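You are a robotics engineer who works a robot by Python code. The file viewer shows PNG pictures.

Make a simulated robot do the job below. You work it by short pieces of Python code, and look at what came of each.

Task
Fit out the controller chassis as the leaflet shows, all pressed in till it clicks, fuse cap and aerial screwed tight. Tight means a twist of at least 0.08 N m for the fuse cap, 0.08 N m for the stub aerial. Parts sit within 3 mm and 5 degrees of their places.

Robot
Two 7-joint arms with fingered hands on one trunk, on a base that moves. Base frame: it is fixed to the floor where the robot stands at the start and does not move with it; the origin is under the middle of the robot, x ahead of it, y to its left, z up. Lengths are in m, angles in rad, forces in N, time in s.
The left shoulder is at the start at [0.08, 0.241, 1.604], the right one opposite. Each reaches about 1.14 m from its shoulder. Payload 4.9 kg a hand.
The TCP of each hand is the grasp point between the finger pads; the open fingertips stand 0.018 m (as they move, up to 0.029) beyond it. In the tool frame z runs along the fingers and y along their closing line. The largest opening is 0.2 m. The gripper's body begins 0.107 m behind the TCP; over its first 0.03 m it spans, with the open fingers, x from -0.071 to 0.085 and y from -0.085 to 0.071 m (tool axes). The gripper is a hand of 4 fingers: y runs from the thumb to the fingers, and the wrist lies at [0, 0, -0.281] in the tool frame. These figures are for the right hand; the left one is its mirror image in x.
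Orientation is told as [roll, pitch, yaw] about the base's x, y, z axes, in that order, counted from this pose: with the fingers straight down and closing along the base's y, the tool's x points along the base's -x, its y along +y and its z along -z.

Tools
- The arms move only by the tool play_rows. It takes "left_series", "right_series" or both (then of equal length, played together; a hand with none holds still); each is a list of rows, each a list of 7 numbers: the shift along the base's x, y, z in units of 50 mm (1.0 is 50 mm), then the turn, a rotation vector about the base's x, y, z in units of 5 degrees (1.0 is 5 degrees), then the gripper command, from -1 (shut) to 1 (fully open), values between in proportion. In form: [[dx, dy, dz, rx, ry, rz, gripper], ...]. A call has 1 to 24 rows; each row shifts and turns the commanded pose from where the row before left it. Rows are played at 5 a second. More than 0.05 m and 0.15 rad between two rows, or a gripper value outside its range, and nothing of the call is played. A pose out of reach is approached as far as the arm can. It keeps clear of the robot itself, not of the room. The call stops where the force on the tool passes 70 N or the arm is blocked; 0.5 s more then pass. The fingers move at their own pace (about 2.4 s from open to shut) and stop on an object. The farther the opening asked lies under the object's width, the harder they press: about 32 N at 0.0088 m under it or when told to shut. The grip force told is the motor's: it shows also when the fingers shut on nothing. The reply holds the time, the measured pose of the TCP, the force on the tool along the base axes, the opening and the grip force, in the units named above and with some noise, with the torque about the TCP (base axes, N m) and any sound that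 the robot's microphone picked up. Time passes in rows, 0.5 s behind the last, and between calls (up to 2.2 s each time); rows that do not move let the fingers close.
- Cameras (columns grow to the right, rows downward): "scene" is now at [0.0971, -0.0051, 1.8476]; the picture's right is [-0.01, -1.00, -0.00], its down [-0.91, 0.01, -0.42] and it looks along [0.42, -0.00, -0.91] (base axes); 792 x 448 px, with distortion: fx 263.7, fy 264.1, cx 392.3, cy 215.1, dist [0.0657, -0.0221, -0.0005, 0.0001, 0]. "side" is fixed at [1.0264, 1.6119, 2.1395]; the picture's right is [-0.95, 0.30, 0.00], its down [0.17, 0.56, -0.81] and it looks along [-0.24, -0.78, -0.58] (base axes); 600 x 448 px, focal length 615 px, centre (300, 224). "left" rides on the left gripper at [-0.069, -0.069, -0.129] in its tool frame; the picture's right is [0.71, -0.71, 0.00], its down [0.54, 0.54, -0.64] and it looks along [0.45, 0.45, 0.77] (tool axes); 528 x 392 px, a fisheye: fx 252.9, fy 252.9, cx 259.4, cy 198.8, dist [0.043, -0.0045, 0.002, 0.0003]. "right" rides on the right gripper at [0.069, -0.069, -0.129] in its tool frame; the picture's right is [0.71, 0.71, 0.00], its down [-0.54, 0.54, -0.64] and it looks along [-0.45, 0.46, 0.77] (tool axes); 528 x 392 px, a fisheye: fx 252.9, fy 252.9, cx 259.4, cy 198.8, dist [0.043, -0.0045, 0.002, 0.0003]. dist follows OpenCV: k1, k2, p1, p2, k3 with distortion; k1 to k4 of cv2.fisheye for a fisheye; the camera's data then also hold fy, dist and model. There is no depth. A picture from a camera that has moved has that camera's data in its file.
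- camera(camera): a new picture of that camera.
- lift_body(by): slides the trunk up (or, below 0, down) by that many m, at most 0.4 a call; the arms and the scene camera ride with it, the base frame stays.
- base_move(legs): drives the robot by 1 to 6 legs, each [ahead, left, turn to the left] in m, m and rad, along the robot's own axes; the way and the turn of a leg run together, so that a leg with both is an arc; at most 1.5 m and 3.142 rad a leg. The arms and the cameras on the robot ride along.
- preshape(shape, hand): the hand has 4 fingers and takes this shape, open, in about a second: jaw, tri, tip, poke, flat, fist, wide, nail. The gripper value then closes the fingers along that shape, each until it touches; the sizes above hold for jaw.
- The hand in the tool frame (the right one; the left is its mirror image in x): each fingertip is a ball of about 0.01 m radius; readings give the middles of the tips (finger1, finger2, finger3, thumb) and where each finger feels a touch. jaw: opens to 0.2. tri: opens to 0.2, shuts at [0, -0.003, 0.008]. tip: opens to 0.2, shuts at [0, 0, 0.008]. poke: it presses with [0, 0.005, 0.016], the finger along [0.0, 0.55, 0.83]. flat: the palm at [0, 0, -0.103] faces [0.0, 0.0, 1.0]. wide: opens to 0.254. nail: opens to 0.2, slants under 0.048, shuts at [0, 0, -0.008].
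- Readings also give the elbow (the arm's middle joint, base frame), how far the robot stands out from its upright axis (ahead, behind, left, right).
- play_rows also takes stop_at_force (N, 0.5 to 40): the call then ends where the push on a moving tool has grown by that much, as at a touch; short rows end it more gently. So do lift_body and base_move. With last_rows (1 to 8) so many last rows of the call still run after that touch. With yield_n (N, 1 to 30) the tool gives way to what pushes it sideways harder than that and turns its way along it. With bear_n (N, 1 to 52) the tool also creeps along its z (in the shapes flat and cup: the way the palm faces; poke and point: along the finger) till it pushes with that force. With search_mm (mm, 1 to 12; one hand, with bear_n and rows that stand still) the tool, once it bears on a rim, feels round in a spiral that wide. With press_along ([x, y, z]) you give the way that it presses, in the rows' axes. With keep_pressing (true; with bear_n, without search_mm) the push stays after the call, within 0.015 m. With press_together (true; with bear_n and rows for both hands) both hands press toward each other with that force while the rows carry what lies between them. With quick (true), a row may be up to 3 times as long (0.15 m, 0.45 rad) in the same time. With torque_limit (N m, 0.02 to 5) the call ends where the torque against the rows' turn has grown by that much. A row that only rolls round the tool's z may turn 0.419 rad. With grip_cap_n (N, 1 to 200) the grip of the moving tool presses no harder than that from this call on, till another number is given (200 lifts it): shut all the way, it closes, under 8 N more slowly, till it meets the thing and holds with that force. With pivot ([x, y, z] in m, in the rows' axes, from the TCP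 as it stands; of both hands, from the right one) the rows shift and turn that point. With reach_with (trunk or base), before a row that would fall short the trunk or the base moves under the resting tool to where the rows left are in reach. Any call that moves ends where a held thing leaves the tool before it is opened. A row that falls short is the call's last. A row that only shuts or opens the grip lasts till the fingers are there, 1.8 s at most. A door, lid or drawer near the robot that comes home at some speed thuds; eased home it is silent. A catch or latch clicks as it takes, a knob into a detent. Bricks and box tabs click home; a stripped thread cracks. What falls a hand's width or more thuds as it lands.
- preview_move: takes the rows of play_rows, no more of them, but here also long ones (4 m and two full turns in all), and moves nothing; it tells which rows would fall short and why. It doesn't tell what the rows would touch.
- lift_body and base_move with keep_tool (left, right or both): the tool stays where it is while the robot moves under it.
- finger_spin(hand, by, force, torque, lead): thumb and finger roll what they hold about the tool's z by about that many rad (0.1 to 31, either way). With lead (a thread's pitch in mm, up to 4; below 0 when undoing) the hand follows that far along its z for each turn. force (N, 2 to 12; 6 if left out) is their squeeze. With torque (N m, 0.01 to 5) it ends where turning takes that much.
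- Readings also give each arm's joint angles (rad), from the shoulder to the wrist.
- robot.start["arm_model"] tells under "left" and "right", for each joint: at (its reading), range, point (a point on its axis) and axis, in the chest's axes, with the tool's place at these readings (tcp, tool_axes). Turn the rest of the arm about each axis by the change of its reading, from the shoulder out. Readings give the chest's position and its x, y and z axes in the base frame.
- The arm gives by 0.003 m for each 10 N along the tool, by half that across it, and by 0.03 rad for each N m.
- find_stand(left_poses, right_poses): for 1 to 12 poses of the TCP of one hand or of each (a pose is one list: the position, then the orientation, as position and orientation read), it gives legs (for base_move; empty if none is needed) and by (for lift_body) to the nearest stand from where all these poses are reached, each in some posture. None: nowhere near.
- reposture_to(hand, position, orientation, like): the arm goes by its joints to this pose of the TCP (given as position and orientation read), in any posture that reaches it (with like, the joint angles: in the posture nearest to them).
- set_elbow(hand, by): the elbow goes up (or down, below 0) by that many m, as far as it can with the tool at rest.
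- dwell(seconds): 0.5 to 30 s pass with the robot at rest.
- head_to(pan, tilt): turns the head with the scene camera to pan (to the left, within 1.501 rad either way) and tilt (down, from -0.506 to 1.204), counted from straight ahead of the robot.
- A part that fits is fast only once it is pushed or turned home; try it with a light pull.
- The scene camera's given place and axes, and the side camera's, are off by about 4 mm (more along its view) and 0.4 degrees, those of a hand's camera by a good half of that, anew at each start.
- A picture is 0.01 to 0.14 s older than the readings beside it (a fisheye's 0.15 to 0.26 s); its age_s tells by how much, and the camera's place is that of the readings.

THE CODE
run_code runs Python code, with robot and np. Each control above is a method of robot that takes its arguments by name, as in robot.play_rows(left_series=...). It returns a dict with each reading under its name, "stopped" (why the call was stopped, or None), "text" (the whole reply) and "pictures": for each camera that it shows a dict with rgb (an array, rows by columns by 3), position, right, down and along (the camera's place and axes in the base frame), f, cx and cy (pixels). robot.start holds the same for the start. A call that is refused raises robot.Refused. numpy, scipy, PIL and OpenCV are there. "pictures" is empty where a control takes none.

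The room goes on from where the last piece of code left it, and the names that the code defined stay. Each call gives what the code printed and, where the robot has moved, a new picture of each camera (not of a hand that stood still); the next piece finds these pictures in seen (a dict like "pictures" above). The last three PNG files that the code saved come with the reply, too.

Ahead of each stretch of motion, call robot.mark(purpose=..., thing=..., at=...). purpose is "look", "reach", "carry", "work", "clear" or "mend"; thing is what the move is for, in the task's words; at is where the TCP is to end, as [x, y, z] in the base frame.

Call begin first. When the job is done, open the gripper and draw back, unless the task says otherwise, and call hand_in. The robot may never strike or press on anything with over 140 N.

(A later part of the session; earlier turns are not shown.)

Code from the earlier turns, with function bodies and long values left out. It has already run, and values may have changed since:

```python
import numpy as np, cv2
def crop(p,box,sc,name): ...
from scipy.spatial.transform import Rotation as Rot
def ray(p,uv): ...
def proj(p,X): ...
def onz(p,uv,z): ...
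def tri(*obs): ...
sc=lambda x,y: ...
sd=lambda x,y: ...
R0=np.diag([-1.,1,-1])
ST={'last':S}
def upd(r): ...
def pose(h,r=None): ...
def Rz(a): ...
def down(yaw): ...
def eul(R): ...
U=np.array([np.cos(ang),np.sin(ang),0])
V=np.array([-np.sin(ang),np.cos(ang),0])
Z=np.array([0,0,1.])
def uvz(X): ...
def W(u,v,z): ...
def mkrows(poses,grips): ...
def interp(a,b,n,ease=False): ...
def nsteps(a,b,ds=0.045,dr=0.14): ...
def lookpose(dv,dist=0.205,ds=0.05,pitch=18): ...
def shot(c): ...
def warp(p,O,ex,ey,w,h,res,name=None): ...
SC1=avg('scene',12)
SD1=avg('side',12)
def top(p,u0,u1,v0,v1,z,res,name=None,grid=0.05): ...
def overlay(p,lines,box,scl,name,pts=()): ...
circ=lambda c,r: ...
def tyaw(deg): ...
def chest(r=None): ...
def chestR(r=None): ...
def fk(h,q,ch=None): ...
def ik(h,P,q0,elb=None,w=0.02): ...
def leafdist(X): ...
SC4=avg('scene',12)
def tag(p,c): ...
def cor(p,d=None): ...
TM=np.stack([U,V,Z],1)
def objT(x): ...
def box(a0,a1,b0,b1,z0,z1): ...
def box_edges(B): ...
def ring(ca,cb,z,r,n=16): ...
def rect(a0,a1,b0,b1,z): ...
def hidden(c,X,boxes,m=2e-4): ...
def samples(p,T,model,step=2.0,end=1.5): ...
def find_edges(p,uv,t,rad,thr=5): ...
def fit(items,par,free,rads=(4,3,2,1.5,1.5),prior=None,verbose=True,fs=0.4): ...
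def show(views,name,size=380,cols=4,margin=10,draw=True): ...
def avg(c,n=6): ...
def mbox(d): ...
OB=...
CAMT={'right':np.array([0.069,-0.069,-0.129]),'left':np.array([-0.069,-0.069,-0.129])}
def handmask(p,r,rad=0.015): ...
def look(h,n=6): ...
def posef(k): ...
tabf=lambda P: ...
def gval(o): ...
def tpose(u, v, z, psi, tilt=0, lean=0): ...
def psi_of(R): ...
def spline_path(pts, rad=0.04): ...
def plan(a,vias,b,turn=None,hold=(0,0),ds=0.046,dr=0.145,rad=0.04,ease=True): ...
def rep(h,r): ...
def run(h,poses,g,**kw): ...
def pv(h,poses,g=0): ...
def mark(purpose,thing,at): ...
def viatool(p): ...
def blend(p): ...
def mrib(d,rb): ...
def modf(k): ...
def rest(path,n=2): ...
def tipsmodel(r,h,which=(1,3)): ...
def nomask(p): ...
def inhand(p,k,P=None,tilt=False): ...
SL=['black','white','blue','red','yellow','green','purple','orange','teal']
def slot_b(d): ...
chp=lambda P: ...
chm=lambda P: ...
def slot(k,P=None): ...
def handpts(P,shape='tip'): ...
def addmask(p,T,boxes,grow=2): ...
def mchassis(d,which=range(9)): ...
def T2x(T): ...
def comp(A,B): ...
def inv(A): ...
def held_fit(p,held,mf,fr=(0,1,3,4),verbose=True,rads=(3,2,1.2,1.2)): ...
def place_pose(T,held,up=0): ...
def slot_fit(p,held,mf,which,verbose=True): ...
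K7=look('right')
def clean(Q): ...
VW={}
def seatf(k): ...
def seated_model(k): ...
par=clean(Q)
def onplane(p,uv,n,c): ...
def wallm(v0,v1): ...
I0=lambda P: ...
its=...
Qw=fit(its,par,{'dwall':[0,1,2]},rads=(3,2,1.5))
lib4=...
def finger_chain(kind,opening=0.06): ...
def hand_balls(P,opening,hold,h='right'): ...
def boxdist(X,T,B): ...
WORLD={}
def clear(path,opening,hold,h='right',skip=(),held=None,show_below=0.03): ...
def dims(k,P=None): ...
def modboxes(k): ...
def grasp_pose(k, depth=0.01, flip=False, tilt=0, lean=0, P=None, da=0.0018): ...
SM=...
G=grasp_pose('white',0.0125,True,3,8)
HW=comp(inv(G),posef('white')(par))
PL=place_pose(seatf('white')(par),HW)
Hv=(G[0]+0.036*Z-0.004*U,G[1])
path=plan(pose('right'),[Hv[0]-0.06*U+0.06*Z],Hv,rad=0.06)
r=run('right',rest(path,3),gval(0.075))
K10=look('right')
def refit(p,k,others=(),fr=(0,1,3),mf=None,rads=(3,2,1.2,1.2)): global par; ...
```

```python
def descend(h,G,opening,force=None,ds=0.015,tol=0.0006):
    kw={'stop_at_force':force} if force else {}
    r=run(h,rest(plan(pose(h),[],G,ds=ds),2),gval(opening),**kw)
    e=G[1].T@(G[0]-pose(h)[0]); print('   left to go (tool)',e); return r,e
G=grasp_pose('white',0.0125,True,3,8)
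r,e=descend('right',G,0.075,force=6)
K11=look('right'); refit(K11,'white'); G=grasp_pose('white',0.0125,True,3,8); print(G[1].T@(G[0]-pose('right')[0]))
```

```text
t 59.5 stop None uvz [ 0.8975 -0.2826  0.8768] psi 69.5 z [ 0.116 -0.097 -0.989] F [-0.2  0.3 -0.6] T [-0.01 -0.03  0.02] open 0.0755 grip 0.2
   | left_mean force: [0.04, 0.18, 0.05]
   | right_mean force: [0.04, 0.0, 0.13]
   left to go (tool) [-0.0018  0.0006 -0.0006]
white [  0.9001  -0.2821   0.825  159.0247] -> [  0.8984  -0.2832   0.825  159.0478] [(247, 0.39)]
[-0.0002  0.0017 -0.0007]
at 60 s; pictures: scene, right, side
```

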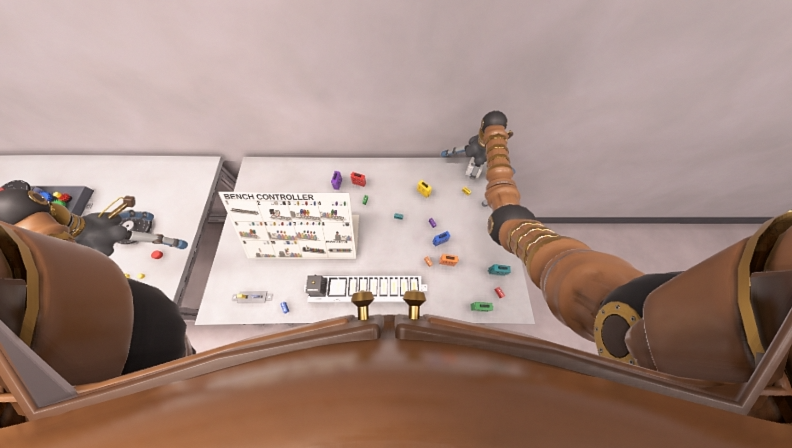

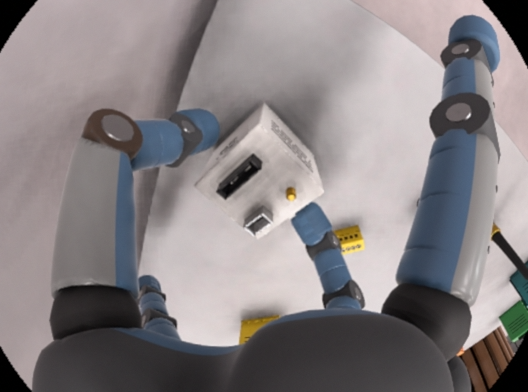

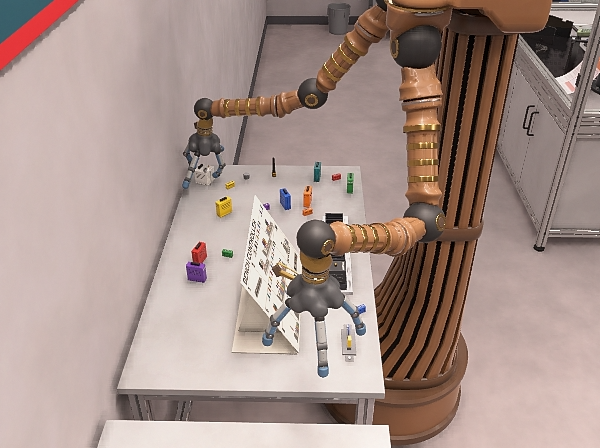

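```python
r=upd(robot.dwell(seconds=0.5)); rep('right',r); K12=look('right')
for K in (K10,K11,K12):
    q=fit([(viatool(K),lambda P:objT(P['h']),modf('white'))],dict(par,h=T2x(posef('white')(par))),{'h':[0,1,2,3]},rads=(2,1.2,1.0),verbose=False); print(q['h'],q['_res'],uvz(K['tool'][0]),uvz(K['position']-viatool(K)['position']))
refit(K12,'white'); G=grasp_pose('white',0.0125,True,3,8); print(G[1].T@(G[0]-pose('right')[0]))
show([(nomask(viatool(K12)),[(posef('white')(par),modf('white')(par)),(pose('right'),tipsmodel(r,'right'))])],'a.png',800,margin=8)
```

```text
t 60.0 stop None uvz [ 0.8975 -0.2826  0.8768] psi 69.5 z [ 0.116 -0.097 -0.989] F [-0.5  0.2  0.1] T [ 0.01 -0.01  0.02] open 0.0755 grip 0.0
   | left_mean force: [-0.11, -0.07, 0.43]
   | right_mean force: [-0.17, 0.28, -0.05]
[  0.9     -0.2843   0.8249 159.0435   0.       0.    ] [(162, 0.23)] [ 0.8943 -0.2788  0.9149] [-0.001  -0.0007 -0.0008]
[  0.8986  -0.2834   0.8232 158.951    0.       0.    ] [(240, 0.33)] [ 0.8975 -0.2826  0.8768] [-0.0001  0.0002 -0.0003]
[  0.8989  -0.2835   0.8232 158.9669   0.       0.    ] [(243, 0.28)] [ 0.8975 -0.2826  0.8768] [-0.0001  0.0001 -0.0004]
white [  0.8984  -0.2832   0.825  159.0478] -> [  0.8988  -0.2833   0.825  159.0565] [(248, 0.33)]
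[-0.0002  0.0014 -0.0007]
at 60 s; pictures: scene, side, a.png
```

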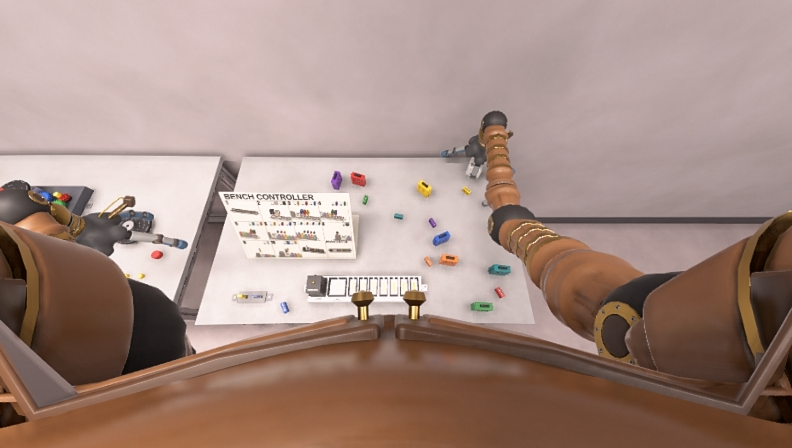

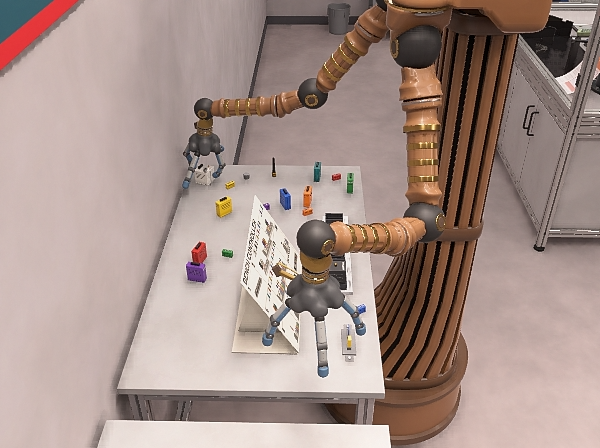

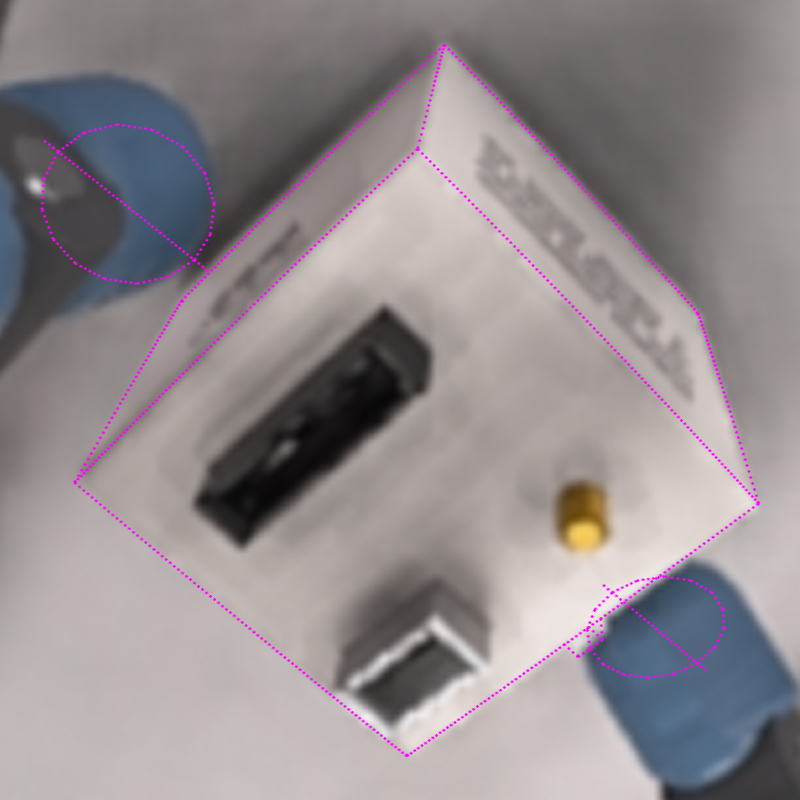

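```python
a=pose('right'); b=(a[0]+a[1]@np.array([-0.0003,0.001,0]),a[1])
r=run('right',[a,b,b,b],gval(0.052)); print(r['right_fingertips'])
r=upd(robot.dwell(seconds=0.5)); print(r['right_fingertips'],r['right_finger_force'],r['right_opening'])
K13=look('right'); refit(K13,'white')
HELD=comp(inv(K13['tool']),posef('white')(par)); print(HELD[0])
```

```text
t 61.1 stop None uvz [ 0.8966 -0.2819  0.8762] psi 69.5 z [ 0.114 -0.096 -0.989] F [-1.   0.4  0.6] T [ 0.02  0.12 -0.04] open 0.0625 grip 32.3
   | left_mean force: [-0.14, -0.34, -0.2]
   | right_mean force: [-0.26, -0.04, 0.38]
   | right_touch: [-, [0.0007, 0.031, 0.0075], -, [0.0008, -0.0307, 0.0061]]
[[0.1404, -0.0001, -0.0076], [0.0, 0.0374, 0.006], [-0.1375, 0.0002, -0.0055], [0.0008, -0.037, 0.0072]]
[[0.1272, 0.0002, 0.0006], [0.0, 0.0374, 0.006], [-0.1277, -0.0002, 0.0003], [0.0001, -0.037, 0.0063]] 32.2 0.0623
white [  0.8988  -0.2833   0.825  159.0565] -> [  0.8986  -0.2834   0.825  159.0592] [(218, 0.36)]
[-0.0019  0.0052  0.0534]
at 62 s; pictures: scene, right, side
```

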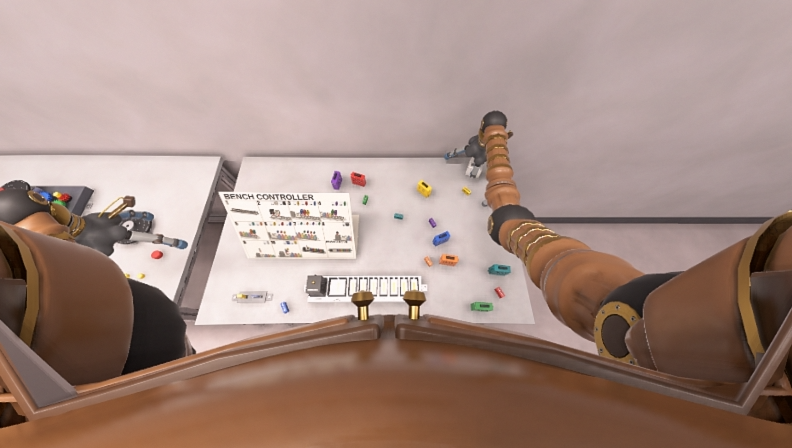

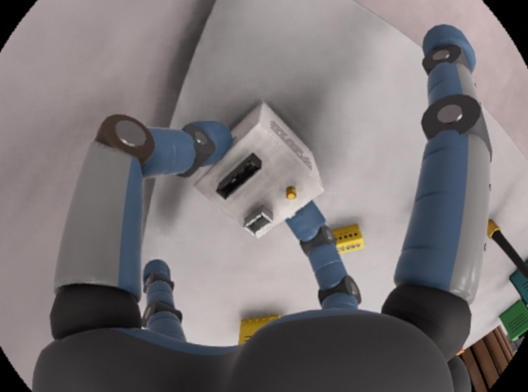

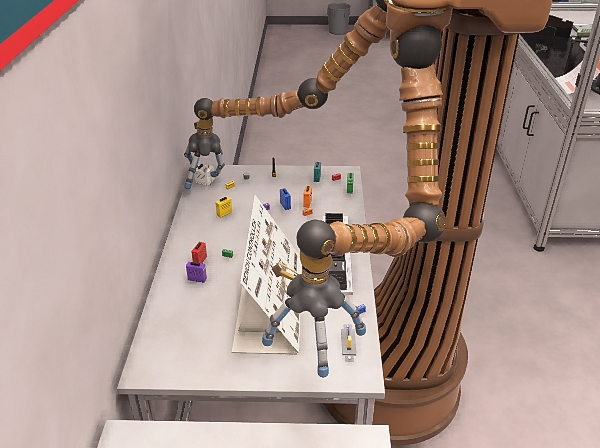

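```python
a=pose('right'); H=place_pose(seatf('white')(par),HELD,0.030)
path=plan(a,[a[0]+0.09*Z-0.01*U,W(0.78,-0.22,0.99),W(0.40,0.08,1.0),H[0]+0.055*Z-0.01*V],H,turn=-159,hold=(0.16,0.07),rad=0.06)
clear(path,0.06,True,skip=['white'],held=(HELD,modboxes('white')[0])); pv('right',path,-1)
```

```text
clear: {'chassis': 0.0104, 'wall': 0.0125, 'black': 0.0126}
26 rows: every row is in reach
right
at 62 s; pictures: scene, side
```

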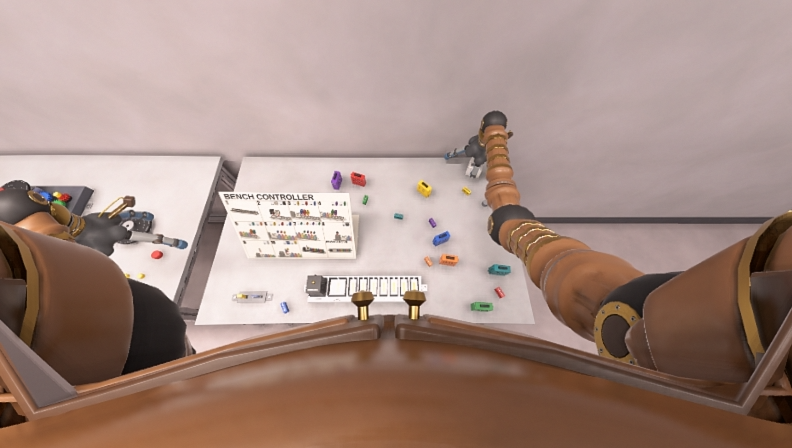

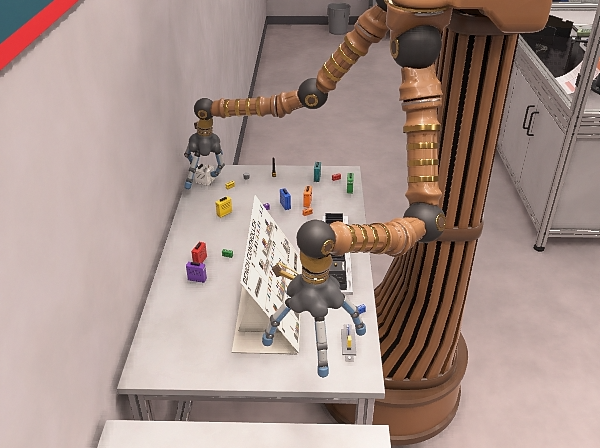

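```python
lib5=r'''
def plan24(*a,**k):
    ds=k.pop('ds',0.046); dr=k.pop('dr',0.145)
    for f in np.arange(1,2.6,0.04):
        p=plan(*a,ds=ds*f,dr=dr*f,**k)
        if len(p)<=25: break
    return p
def run(h,poses,g,**kw):
    rows=mkrows(poses,g); A=np.array(rows)
    if (np.linalg.norm(A[:,:3],axis=1).max()>0.999 or np.radians(5*np.linalg.norm(A[:,3:6],axis=1).max())>0.1499): kw['quick']=True
    r=upd(robot.play_rows(**{h+'_series':rows},**kw)); rep(h,r); return r
def rep(h,r):
    p,R=pose(h,r); mf=r.get(h+'_mean force')
    print('t',r['time_s'],'uvz',uvz(p),'psi %.1f'%psi_of(R),'z',uvz(R[:,2]).round(3),'F',uvz(r[h+'_contact_force']).round(1),'mean',None if mf is None else uvz(mf).round(1),'T',uvz(r[h+'_torque']).round(2),'open',r[h+'_opening'],'grip',r[h+'_finger_force'])
    skip=('time_s','left_','right_','trunk travel','robot x','stands out','chest ','head pan','left joints','right joints')
    for l in r['text'].split('\n'):
        if l and (not l.startswith(skip) or 'touch' in l): print('   |',l)
def reach_ok(h,poses,g=0):
    t=robot.preview_move(**{h+'_series':mkrows(poses,g)})['text']
    if not t.startswith('every row'): print(t)
    return t.startswith('every row')
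def settle(h,s=0.5):
    r=upd(robot.dwell(seconds=s)); return look(h)
def go(h,path,g,wait=0.5,**kw):
    assert reach_ok(h,path),'not in reach'
    r=run(h,path,g,**kw)
    if r['stopped']: return None
    K=settle(h,wait) if wait else None
    print('   err',uvz(pose(h)[0]-path[-1][0]),'q',ST['last'][h+'_joint angles'],'elbow',uvz(ST['last'][h+'_elbow']).round(2)); return K
SEATED=['black']
def chassis_fit(p,heldT=None,heldB=None,verbose=True,fr=(0,1)):
    q=viatool(p); c=q
    if heldT is not None: q=addmask(q,heldT,heldB)
    occ=lambda P:[B+np.array([0,slot_b(P['dch'])[0][SL.index(k)],P['dseat'][0]]) for k in SEATED for B in modboxes(k)[:1]]
    def mf(P):
        E,Bx=mchassis(P['dch']); bs=slot_b(P['dch'])[0]
        for k in SEATED: E=E+[(a+[0,bs[SL.index(k)],P['dseat'][0]],b+[0,bs[SL.index(k)],P['dseat'][0]]) for a,b in mbox(dims(k,P))[0]]
        return E,Bx+[mbox(dims(k,P))[1][0]+np.array([0,bs[SL.index(k)],P['dseat'][0]]) for k in SEATED]
    Q=fit([(q,chp,mf)],par,{'chassis':list(fr)},rads=(3,2,1.2),verbose=False)
    if verbose: print('chassis shift',(Q['chassis']-par['chassis']),Q['_res'])
    return Q,q,mf
'''
open('lib5.py','w').write(lib5); exec(lib5)
path=plan24(a,[a[0]+0.09*Z-0.01*U,W(0.78,-0.22,0.99),W(0.40,0.08,1.0),H[0]+0.055*Z-0.01*V],H,turn=-159,hold=(0.16,0.07),rad=0.06)
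mark('carry','white controller module',H[0]-0.03*Z)
K14=go('right',path,-1)
HELD=held_fit(K14,HELD,modf('white'),fr=(0,1,3))
Th=comp(K14['tool'],HELD); q,pm,mf=chassis_fit(K14,Th,modboxes('white'))
print('module-slot',T2x(Th)-T2x(seatf('white')(q)))
show([(pm,[(chp(q),(lambda m:([e for e in m[0] if e[0][1]>0.03],m[1]))(mf(q)))]),(viatool(K14),[(Th,modf('white')(par))])],'a.png',650,margin=8)
```

```text
t 70.4 uvz [0.3842 0.2868 0.9234] psi -89.8 z [-0.143  0.051 -0.988] F [-0.  -0.5 -2.9] mean None T [0.   0.02 0.  ] open 0.062 grip 32.0
   | right_touch: [-, [0.0013, 0.0308, 0.0071], -, [0.0002, -0.03, 0.0056]]
   err [ 0.0021 -0.0002  0.0037] q [0.162, 0.34, -1.55, 1.71, 0.492, -1.672, 1.463] elbow [ 0.36 -0.14  1.18]
held [ 0.382   0.2881  0.8699 -0.4464  0.2287  0.1154] -> [0.3826 0.2878 0.8699 0.3976 0.2287 0.1154] [(195, 0.39)]
chassis shift [-0.0008  0.0001  0.      0.    ] [(902, 0.37)]
module-slot [ 0.0033 -0.0003  0.0337  0.448   0.2287  0.1154]
at 71 s; pictures: scene, right, side, a.png
```

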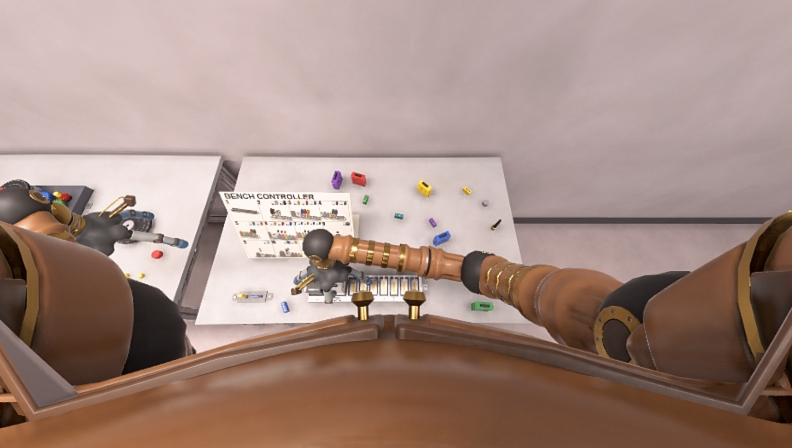

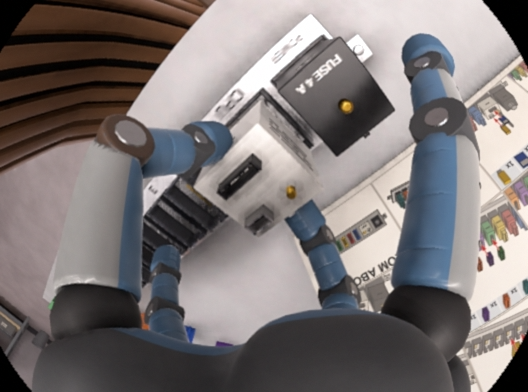

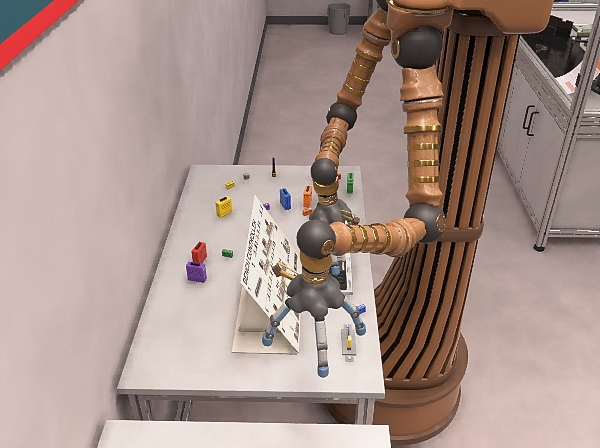

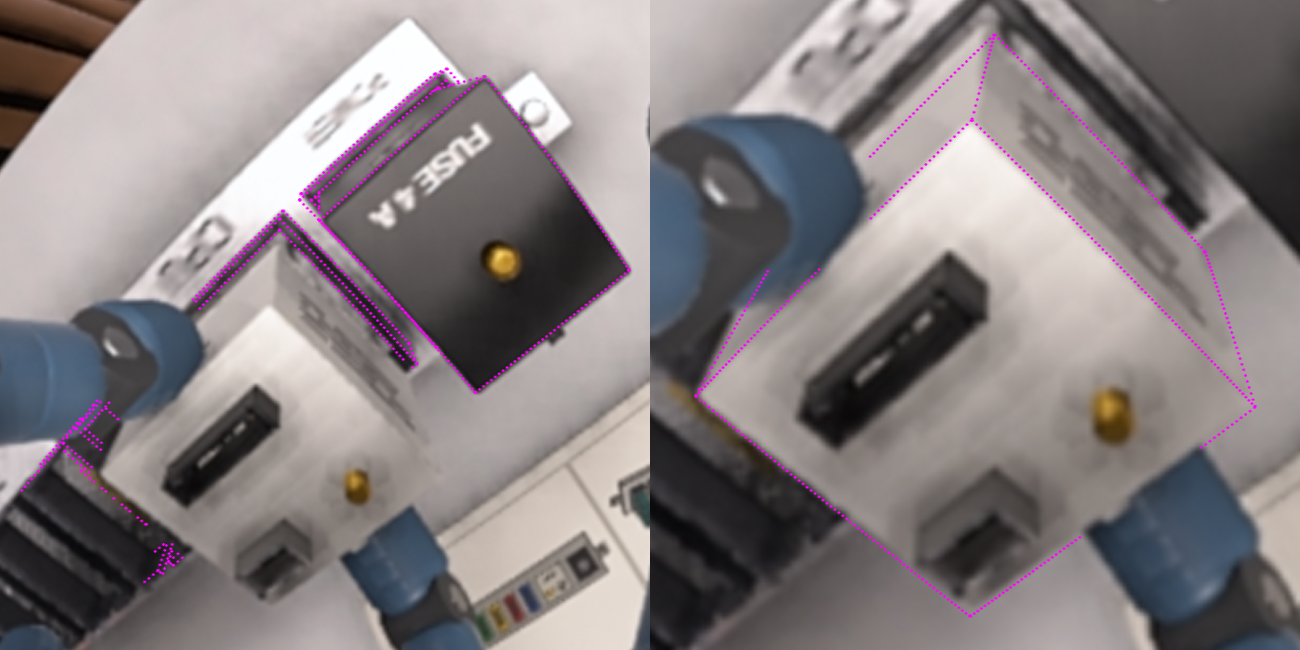

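```python
def lower_in(h,T,held,rim,g=-1,force=8,step=0.004,over=0.002):
    a=pose(h); P1=place_pose(T,held,rim+0.003); P2=place_pose(T,held,-over)
    path=[a]+interp(a,P1,max(2,int(np.ceil(np.linalg.norm(a[0]-P1[0])/0.005))))+[P1]+interp(P1,P2,int(np.ceil((rim+0.003+over)/step)))
    r=run(h,path,g,stop_at_force=force); d=T2x(comp(pose(h),held))-T2x(T); print('   part-seat',d); return d
def press(h,T,held,n=30,rows=14,g=-1):
    a=pose(h); r=run(h,[a]*(rows+1),g,bear_n=n,press_along=[0,0,-1]); d=T2x(comp(pose(h),held))-T2x(T); print('   part-seat',d); return r,d
def pull(h,T,held,n=8,rows=8,g=-1):
    a=pose(h); r=run(h,[a]*(rows+1),g,bear_n=n,press_along=[0,0,1]); d=T2x(comp(pose(h),held))-T2x(T); print('   part-seat',d); return r,d
TS=seatf('white')(q); mark('work','white controller module',place_pose(TS,HELD)[0])
d=lower_in('right',TS,HELD,0.0196)
if d[2]<0.014:
    r,d=press('right',TS,HELD)
    if 'snap' in str(r.get('heard')): r,d=pull('right',TS,HELD)
```

```text
t 72.6 uvz [0.3805 0.289  0.9114] psi -90.3 z [-0.138  0.052 -0.989] F [ 0.3  0.7 -0.5] mean None T [-0.01  0.06 -0.03] open 0.0609 grip 32.1
   | right_touch: [-, [0.0, 0.0316, 0.0068], -, [-0.0003, -0.0308, 0.0058]]
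   | stopped in row 6 (right hand): the force on the tool changed by as much as was asked; the commanded pose now lies on the row's line, as far along as the tool got
   part-seat [-0.0004  0.0015  0.0216 -0.019   0.1123 -0.0551]
at 73 s; pictures: scene, right, side
```

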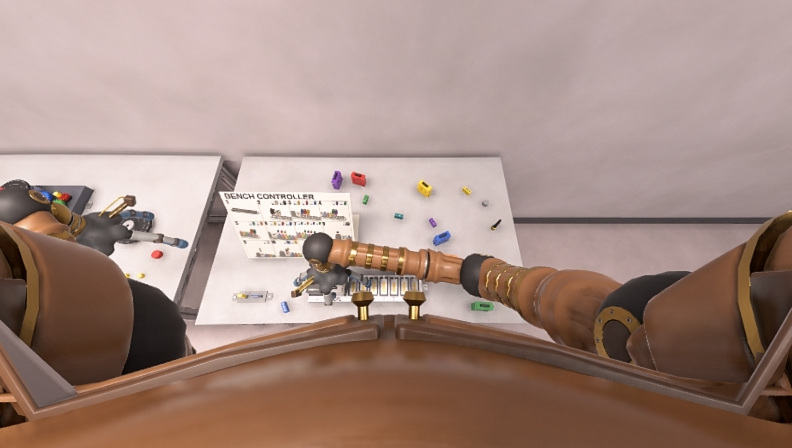

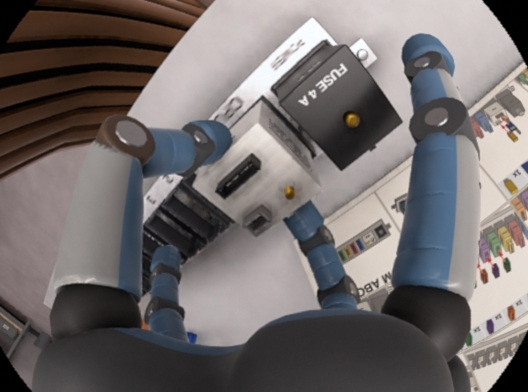

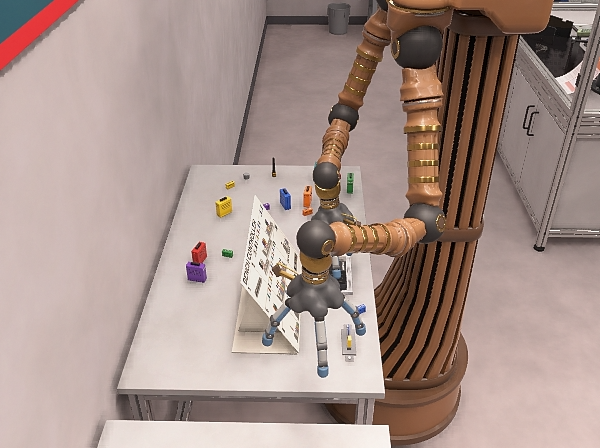

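```python
K15=settle('right')
H2=held_fit(K15,HELD,modf('white'),fr=(0,1,3,4))
Th=comp(K15['tool'],H2); q,pm,mf=chassis_fit(K15,Th,modboxes('white'))
print('module-slot',T2x(Th)-T2x(seatf('white')(q)))
H3=held_fit(K14,HELD,modf('white'),fr=(0,1,3,4))
show([(pm,[(chp(q),(lambda m:([e for e in m[0] if e[0][1]>0.1],m[1]))(mf(q))),(Th,modf('white')(par))])],'a.png',1000,margin=8)
```

```text
held [ 0.3788  0.2895  0.8578 -0.0695  0.1123 -0.0551] -> [ 0.378   0.2895  0.8578 -1.0763  0.374  -0.0551] [(206, 0.33)]
chassis shift [-0.0004 -0.0005  0.      0.    ] [(820, 0.38)]
module-slot [-0.0017  0.002   0.0216 -1.0259  0.374  -0.0551]
held [0.3826 0.2878 0.8699 0.3976 0.2287 0.1154] -> [0.3826 0.2882 0.8699 0.4163 0.6911 0.1154] [(193, 0.3)]
at 73 s; pictures: scene, side, a.png
```

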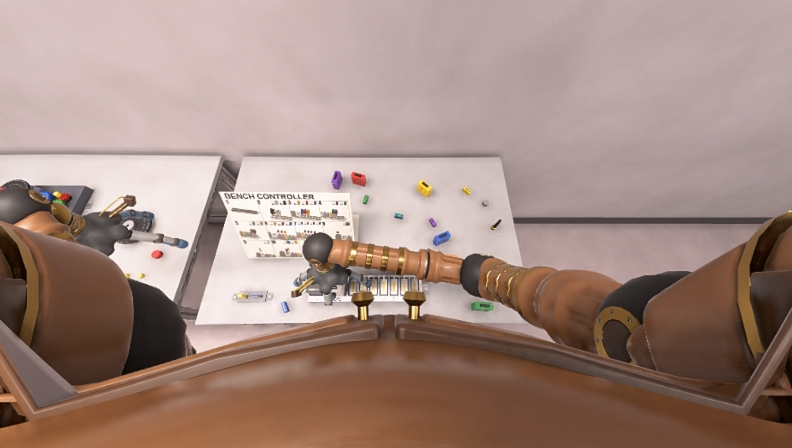

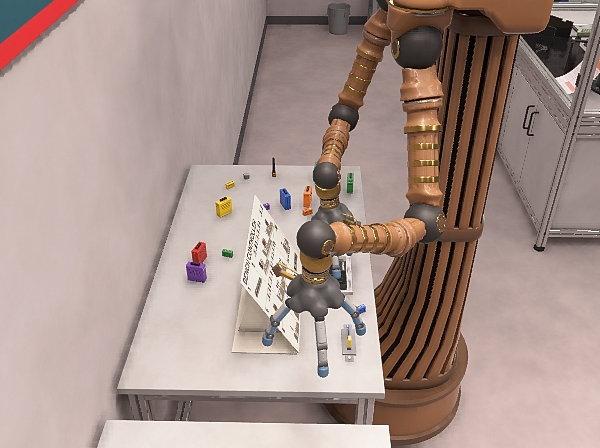

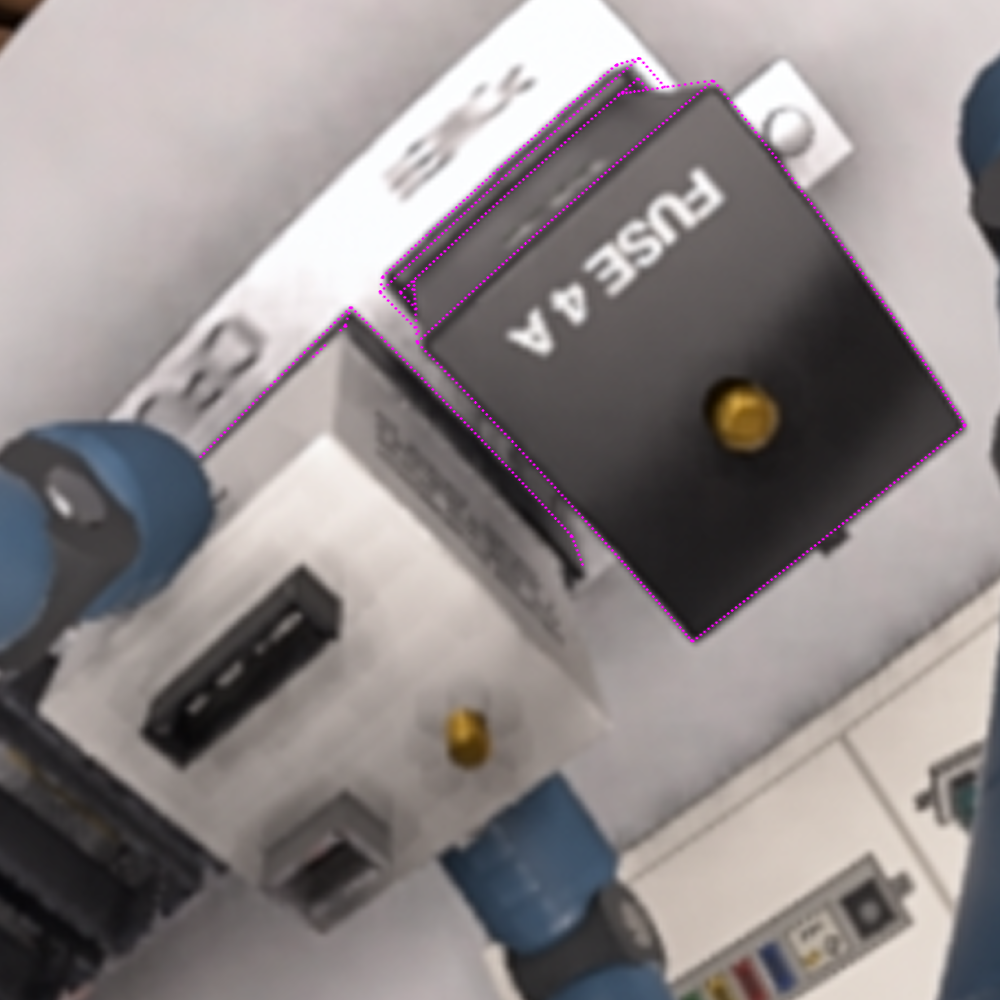

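```python
def held_fit(p,held,mf,fr=(0,1,2,3,4),verbose=True,rads=(3,2,1.2,1.2),pri=(.0004,.0004,.0015,3,0.4,0.5),mask=None):
    P=dict(par); P['h']=T2x(comp(p['tool'],held))
    q=fit([(viatool(p),lambda P:objT(P['h']),mf)],P,{'h':list(fr)},rads=rads,prior={'h':np.array(pri)*0.4},verbose=False)
    if verbose: print('held',P['h'].round(4),'change',(q['h']-P['h']).round(4),q['_res'])
    return comp(inv(p['tool']),objT(q['h']))
H0=comp(inv(K13['tool']),posef('white')(par))
for K in (K13,K14,K15): H2=held_fit(K,H0,modf('white'))
TS=seatf('white')(q); print('module-slot',T2x(comp(K15['tool'],H2))-T2x(TS))
```

```text
held [  0.8986  -0.2834   0.8226 159.0592  -0.      -0.    ] change [ 0.      0.     -0.0001  0.0578 -0.0221  0.    ] [(222, 0.35)]
held [ 0.382   0.2881  0.8699 -0.4464  0.2287  0.1154] change [-0.     -0.0001 -0.0004  1.2138  0.1816  0.    ] [(198, 0.37)]
held [ 0.3782  0.2898  0.8578 -0.9135  0.1148 -0.0568] change [-0.     -0.0003 -0.0003  0.0915  0.2163  0.    ] [(199, 0.31)]
module-slot [-0.0015  0.002   0.0213 -0.7715  0.3311 -0.0568]
at 73 s; pictures: none, as the robot has not moved
```

```python
HELD=H2
d=lower_in('right',TS,HELD,0.0205)
if d[2]<0.016:
    r,d=press('right',TS,HELD)
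    if 'snap' in str(r.get('heard')): r,d=pull('right',TS,HELD)
```

```text
t 75.2 uvz [0.3838 0.2874 0.9034] psi -89.7 z [-0.136  0.039 -0.99 ] F [ 3.2  0.6 -3.8] mean None T [ 0.01 -0.15  0.01] open 0.0608 grip 31.7
   | right_touch: [-, [0.0003, 0.0315, 0.0069], -, [0.0, -0.0311, 0.0058]]
   | stopped in row 8 (right hand): the force on the tool changed by as much as was asked; the commanded pose now lies on the row's line, as far along as the tool got
   part-seat [ 0.002  -0.0002  0.0133 -0.0908 -0.356  -0.2302]
t 78.2 uvz [0.3824 0.2882 0.8876] psi -89.4 z [-0.139  0.042 -0.989] F [ 0.1 -4.  25.8] mean [ 1.6 -2.7 18.2] T [ 0.01 -0.06  0.05] open 0.0646 grip 32.1
   | right_touch: [-, [0.0006, 0.0295, 0.0052], -, [-0.0002, -0.0318, 0.0062]]
   | heard: snap
   part-seat [ 0.0005  0.0008 -0.0025  0.2028 -0.1273 -0.0579]
t 80.0 uvz [0.3838 0.2874 0.8918] psi -89.6 z [-0.128  0.036 -0.991] F [  2.9  -1.3 -11. ] mean [ 2.3 -1.6 -5. ] T [ 0.02 -0.33  0.  ] open 0.0619 grip 32.2
   | right_touch: [-, [0.0003, 0.0307, 0.0072], -, [-0.0009, -0.0303, 0.0062]]
   part-seat [ 0.0025 -0.0003  0.0016  0.0052 -0.4693 -0.6886]
at 80 s; pictures: scene, right, side
```

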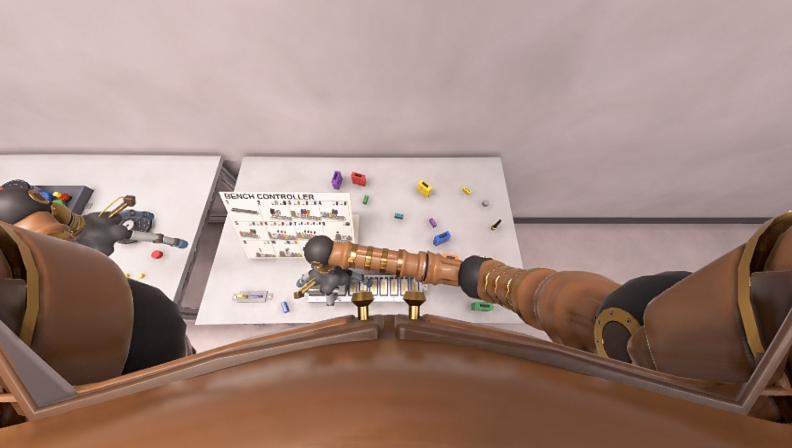

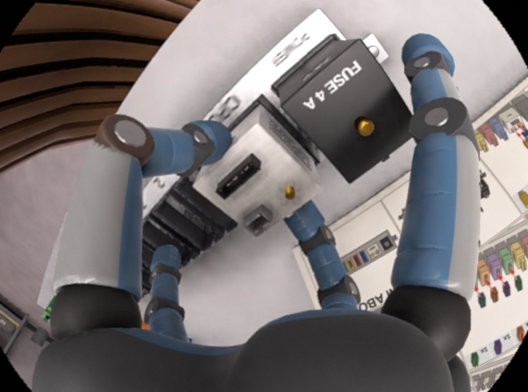

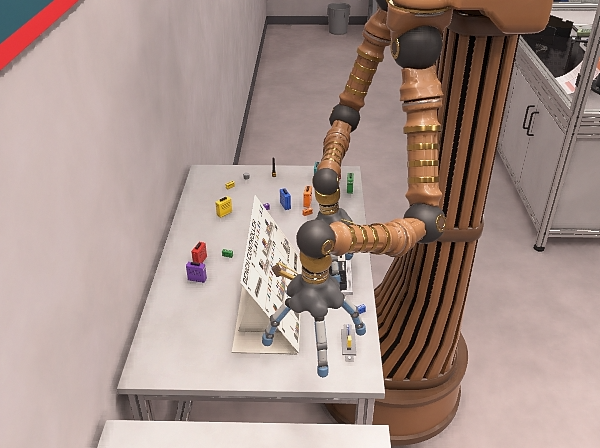

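```python
SEATED=['black','white']
WORLD['white']=(seatf('white')(par),modboxes('white'))
d_=par['dch'].copy(); d_[2]=0.023
WORLD['chassis']=(chp(par),mchassis(d_,[])[1]+[box(-0.055,0.04,-0.175,0.235,-0.012,0)])
import io,contextlib
def quiet(f,*a,**k):
    with contextlib.redirect_stdout(io.StringIO()): return f(*a,**k)
W0=dict(WORLD)
for i,k in enumerate(SL[2:]):
    for up in (-0.003,0.007):
        best=[]
        for tilt in range(0,26):
            G=grasp_pose(k,0.007,False,tilt); Hh=comp(inv(G),posef(k)(par)); o=quiet(clear,[place_pose(seatf(k)(par),Hh,up)],0.06,True,skip=[k])
            o={a:b for a,b in o.items() if a in SL+['chassis','table']}; m=min(o,key=o.get); best.append((round(o[m],4),tilt,m))
        print(k,up,sorted(best)[-3:])
    WORLD[k]=(seatf(k)(par),modboxes(k))
WORLD.update(W0)
```

```text
blue -0.003 [(np.float64(-0.0012), 17, 'chassis'), (np.float64(-0.0007), 16, 'chassis'), (np.float64(-0.0006), 15, 'black')]
blue 0.007 [(np.float64(0.0024), 16, 'chassis'), (np.float64(0.0031), 14, 'black'), (np.float64(0.0041), 15, 'chassis')]
red -0.003 [(np.float64(-0.0001), 15, 'chassis'), (np.float64(-0.0), 13, 'white'), (np.float64(0.0005), 14, 'chassis')]
red 0.007 [(np.float64(0.006), 11, 'white'), (np.float64(0.0077), 13, 'chassis'), (np.float64(0.008), 12, 'white')]
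yellow -0.003 [(np.float64(-0.0001), 15, 'chassis'), (np.float64(-0.0), 13, 'white'), (np.float64(0.0005), 14, 'chassis')]
yellow 0.007 [(np.float64(0.006), 11, 'white'), (np.float64(0.0077), 13, 'chassis'), (np.float64(0.008), 12, 'white')]
green -0.003 [(np.float64(-0.0), 12, 'blue'), (np.float64(0.0005), 14, 'chassis'), (np.float64(0.0015), 13, 'chassis')]
green 0.007 [(np.float64(0.0077), 13, 'chassis'), (np.float64(0.008), 11, 'blue'), (np.float64(0.0095), 12, 'chassis')]
purple -0.003 [(np.float64(0.0084), 19, 'chassis'), (np.float64(0.009), 18, 'chassis'), (np.float64(0.0096), 17, 'chassis')]
purple 0.007 [(np.float64(0.012), 13, 'red'), (np.float64(0.013), 15, 'chassis'), (np.float64(0.0139), 14, 'red')]
orange -0.003 [(np.float64(0.0134), 21, 'table'), (np.float64(0.0135), 19, 'yellow'), (np.float64(0.0153), 20, 'table')]
orange 0.007 [(np.float64(0.018), 21, 'purple'), (np.float64(0.018), 22, 'purple'), (np.float64(0.018), 23, 'purple')]
teal -0.003 [(np.float64(0.0134), 21, 'table'), (np.float64(0.0135), 19, 'green'), (np.float64(0.0153), 20, 'table')]
teal 0.007 [(np.float64(0.018), 21, 'orange'), (np.float64(0.018), 22, 'orange'), (np.float64(0.018), 23, 'orange')]
at 80 s; pictures: none, as the robot has not moved
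```

```python
def release(h,opening,back=0.002):
    a=pose(h); b=(a[0]-back*Z,a[1]); return run(h,[a,b,b],gval(opening))
K16=look('right')
G=grasp_pose('blue',0.0065,True,15); clear([G],0.076,False,skip=['blue']); clear([G],0.06,True,skip=['blue'])
Hv=(G[0]+0.028*Z,G[1])
def leave_and_go(h,vias,Hv,o_rel,o_next,turn=None,hold=(0.04,0.03),rad=0.05,back=0.002,nopen=2,skip=(),purpose=None,thing=None,nextthing=None,at=None):
    a=pose(h); b=(a[0]-back*Z,a[1])
    path=plan24(b,vias,Hv,turn=turn,hold=hold,rad=rad); o=clear(path,max(o_rel,o_next),False,h,skip=skip)
    assert min(o.values())>0.003 and reach_ok(h,[a]+path[1:])
    mark('clear',thing,vias[0]); r=run(h,[a]+[b]*nopen,gval(o_rel))
    path=plan24(pose(h),vias,Hv,turn=turn,hold=hold,rad=rad)
    zs=np.array([p[0][2] for p in path[:-1]])-a[0][2]; g=[gval(o_rel) if (zs[:i+1].max()<0.03) else gval(o_next) for i in range(len(zs))]
    mark('reach',nextthing,at if at is not None else Hv[0]); r=run(h,path,g)
    if r['stopped']: return None
    K=settle(h); print('   err',uvz(pose(h)[0]-Hv[0]),'q',ST['last'][h+'_joint angles'],'elbow',uvz(ST['last'][h+'_elbow']).round(2)); return K
a=pose('right')
K17=leave_and_go('right',[a[0]+0.085*Z,W(0.42,0.08,0.985),Hv[0]+0.06*Z],Hv,0.076,0.076,turn=113,thing='white controller module',nextthing='blue module',at=G[0],skip=['white'])
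refit(K17,'blue')
show([(viatool(K17),[(posef('blue')(par),modf('blue')(par))])],'a.png',700,margin=12)
```

```text
clear: {'table': 0.0253, 'p_purple': 0.0255}
clear: {'p_purple': -0.0091, 'orange': 0.0115, 'table': 0.0148}
clear: {'chassis': 0.016, 'blue': 0.0178, 'black': 0.0258}
t 80.8 uvz [0.3817 0.2889 0.8931] psi -89.5 z [-0.137  0.037 -0.99 ] F [ 0.6 -0.6  0.1] mean None T [-0.02 -0.01 -0.03] open 0.0665 grip 0.0
   | right_touch: [-, [-0.0017, 0.0327, 0.008], -, -]
t 84.7 uvz [ 0.5656 -0.1096  0.911 ] psi 23.2 z [-0.245 -0.105 -0.964] F [-0.1 -0.3 -0.1] mean None T [0.03 0.04 0.01] open 0.0764 grip 0.0
   err [ 0.0003 -0.0026 -0.0009] q [0.794, 1.14, -2.236, 1.78, 1.154, -1.267, -0.75] elbow [ 0.51 -0.41  1.4 ]
blue [  0.5642  -0.1094   0.825  113.2163] -> [  0.5644  -0.11     0.825  113.0976] [(162, 0.26)]
at 85 s; pictures: scene, right, side, a.png
```

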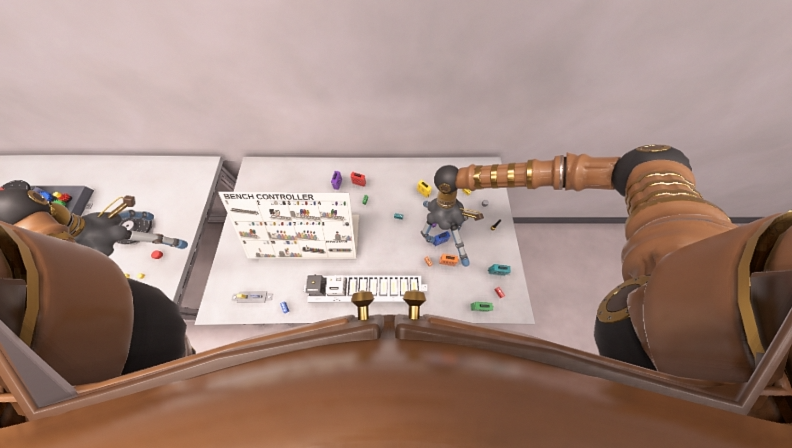

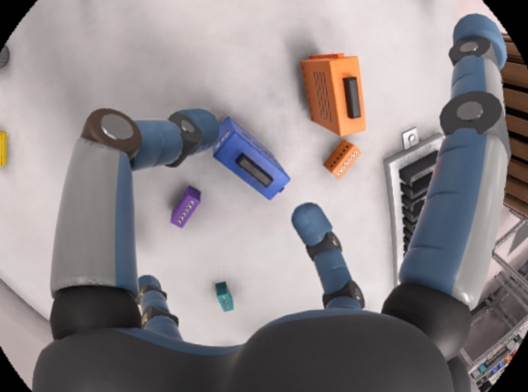

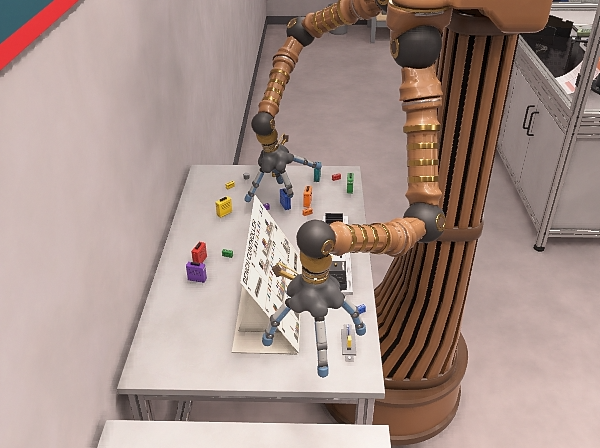

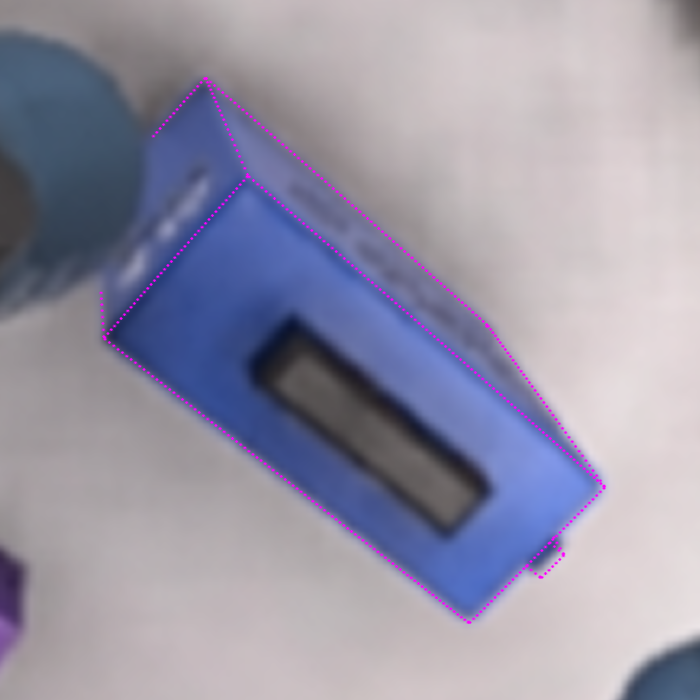

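```python
for k,b in {'p_blue':20,'p_red':22,'p_yellow':40,'p_green':-12,'p_purple':25,'p_orange':28,'p_teal':80}.items(): par[k]=np.array([*SM[k],0.8226,b])
par['dplug']=np.array([0.034,0.012,0.02])
plugm=lambda P:mbox(P['dplug'])
V17=viatool(K17); V10=viatool(K10); V12=viatool(K12)
vs=[(V17,'p_purple'),(VW['K1'],'p_purple'),(V17,'p_orange'),(V17,'p_teal'),(V10,'p_yellow'),(VW['RT1'],'p_yellow'),(viatool(K7),'p_blue'),(VW['K5'],'p_blue'),(VW['RT1'],'p_red'),(SD1,'p_green')]
show([(nomask(p),[(posef(k)(par),plugm(par))]) for p,k in vs],'a.png',320,5,margin=6,draw=False)
```

```text
at 85 s; pictures: a.png
```

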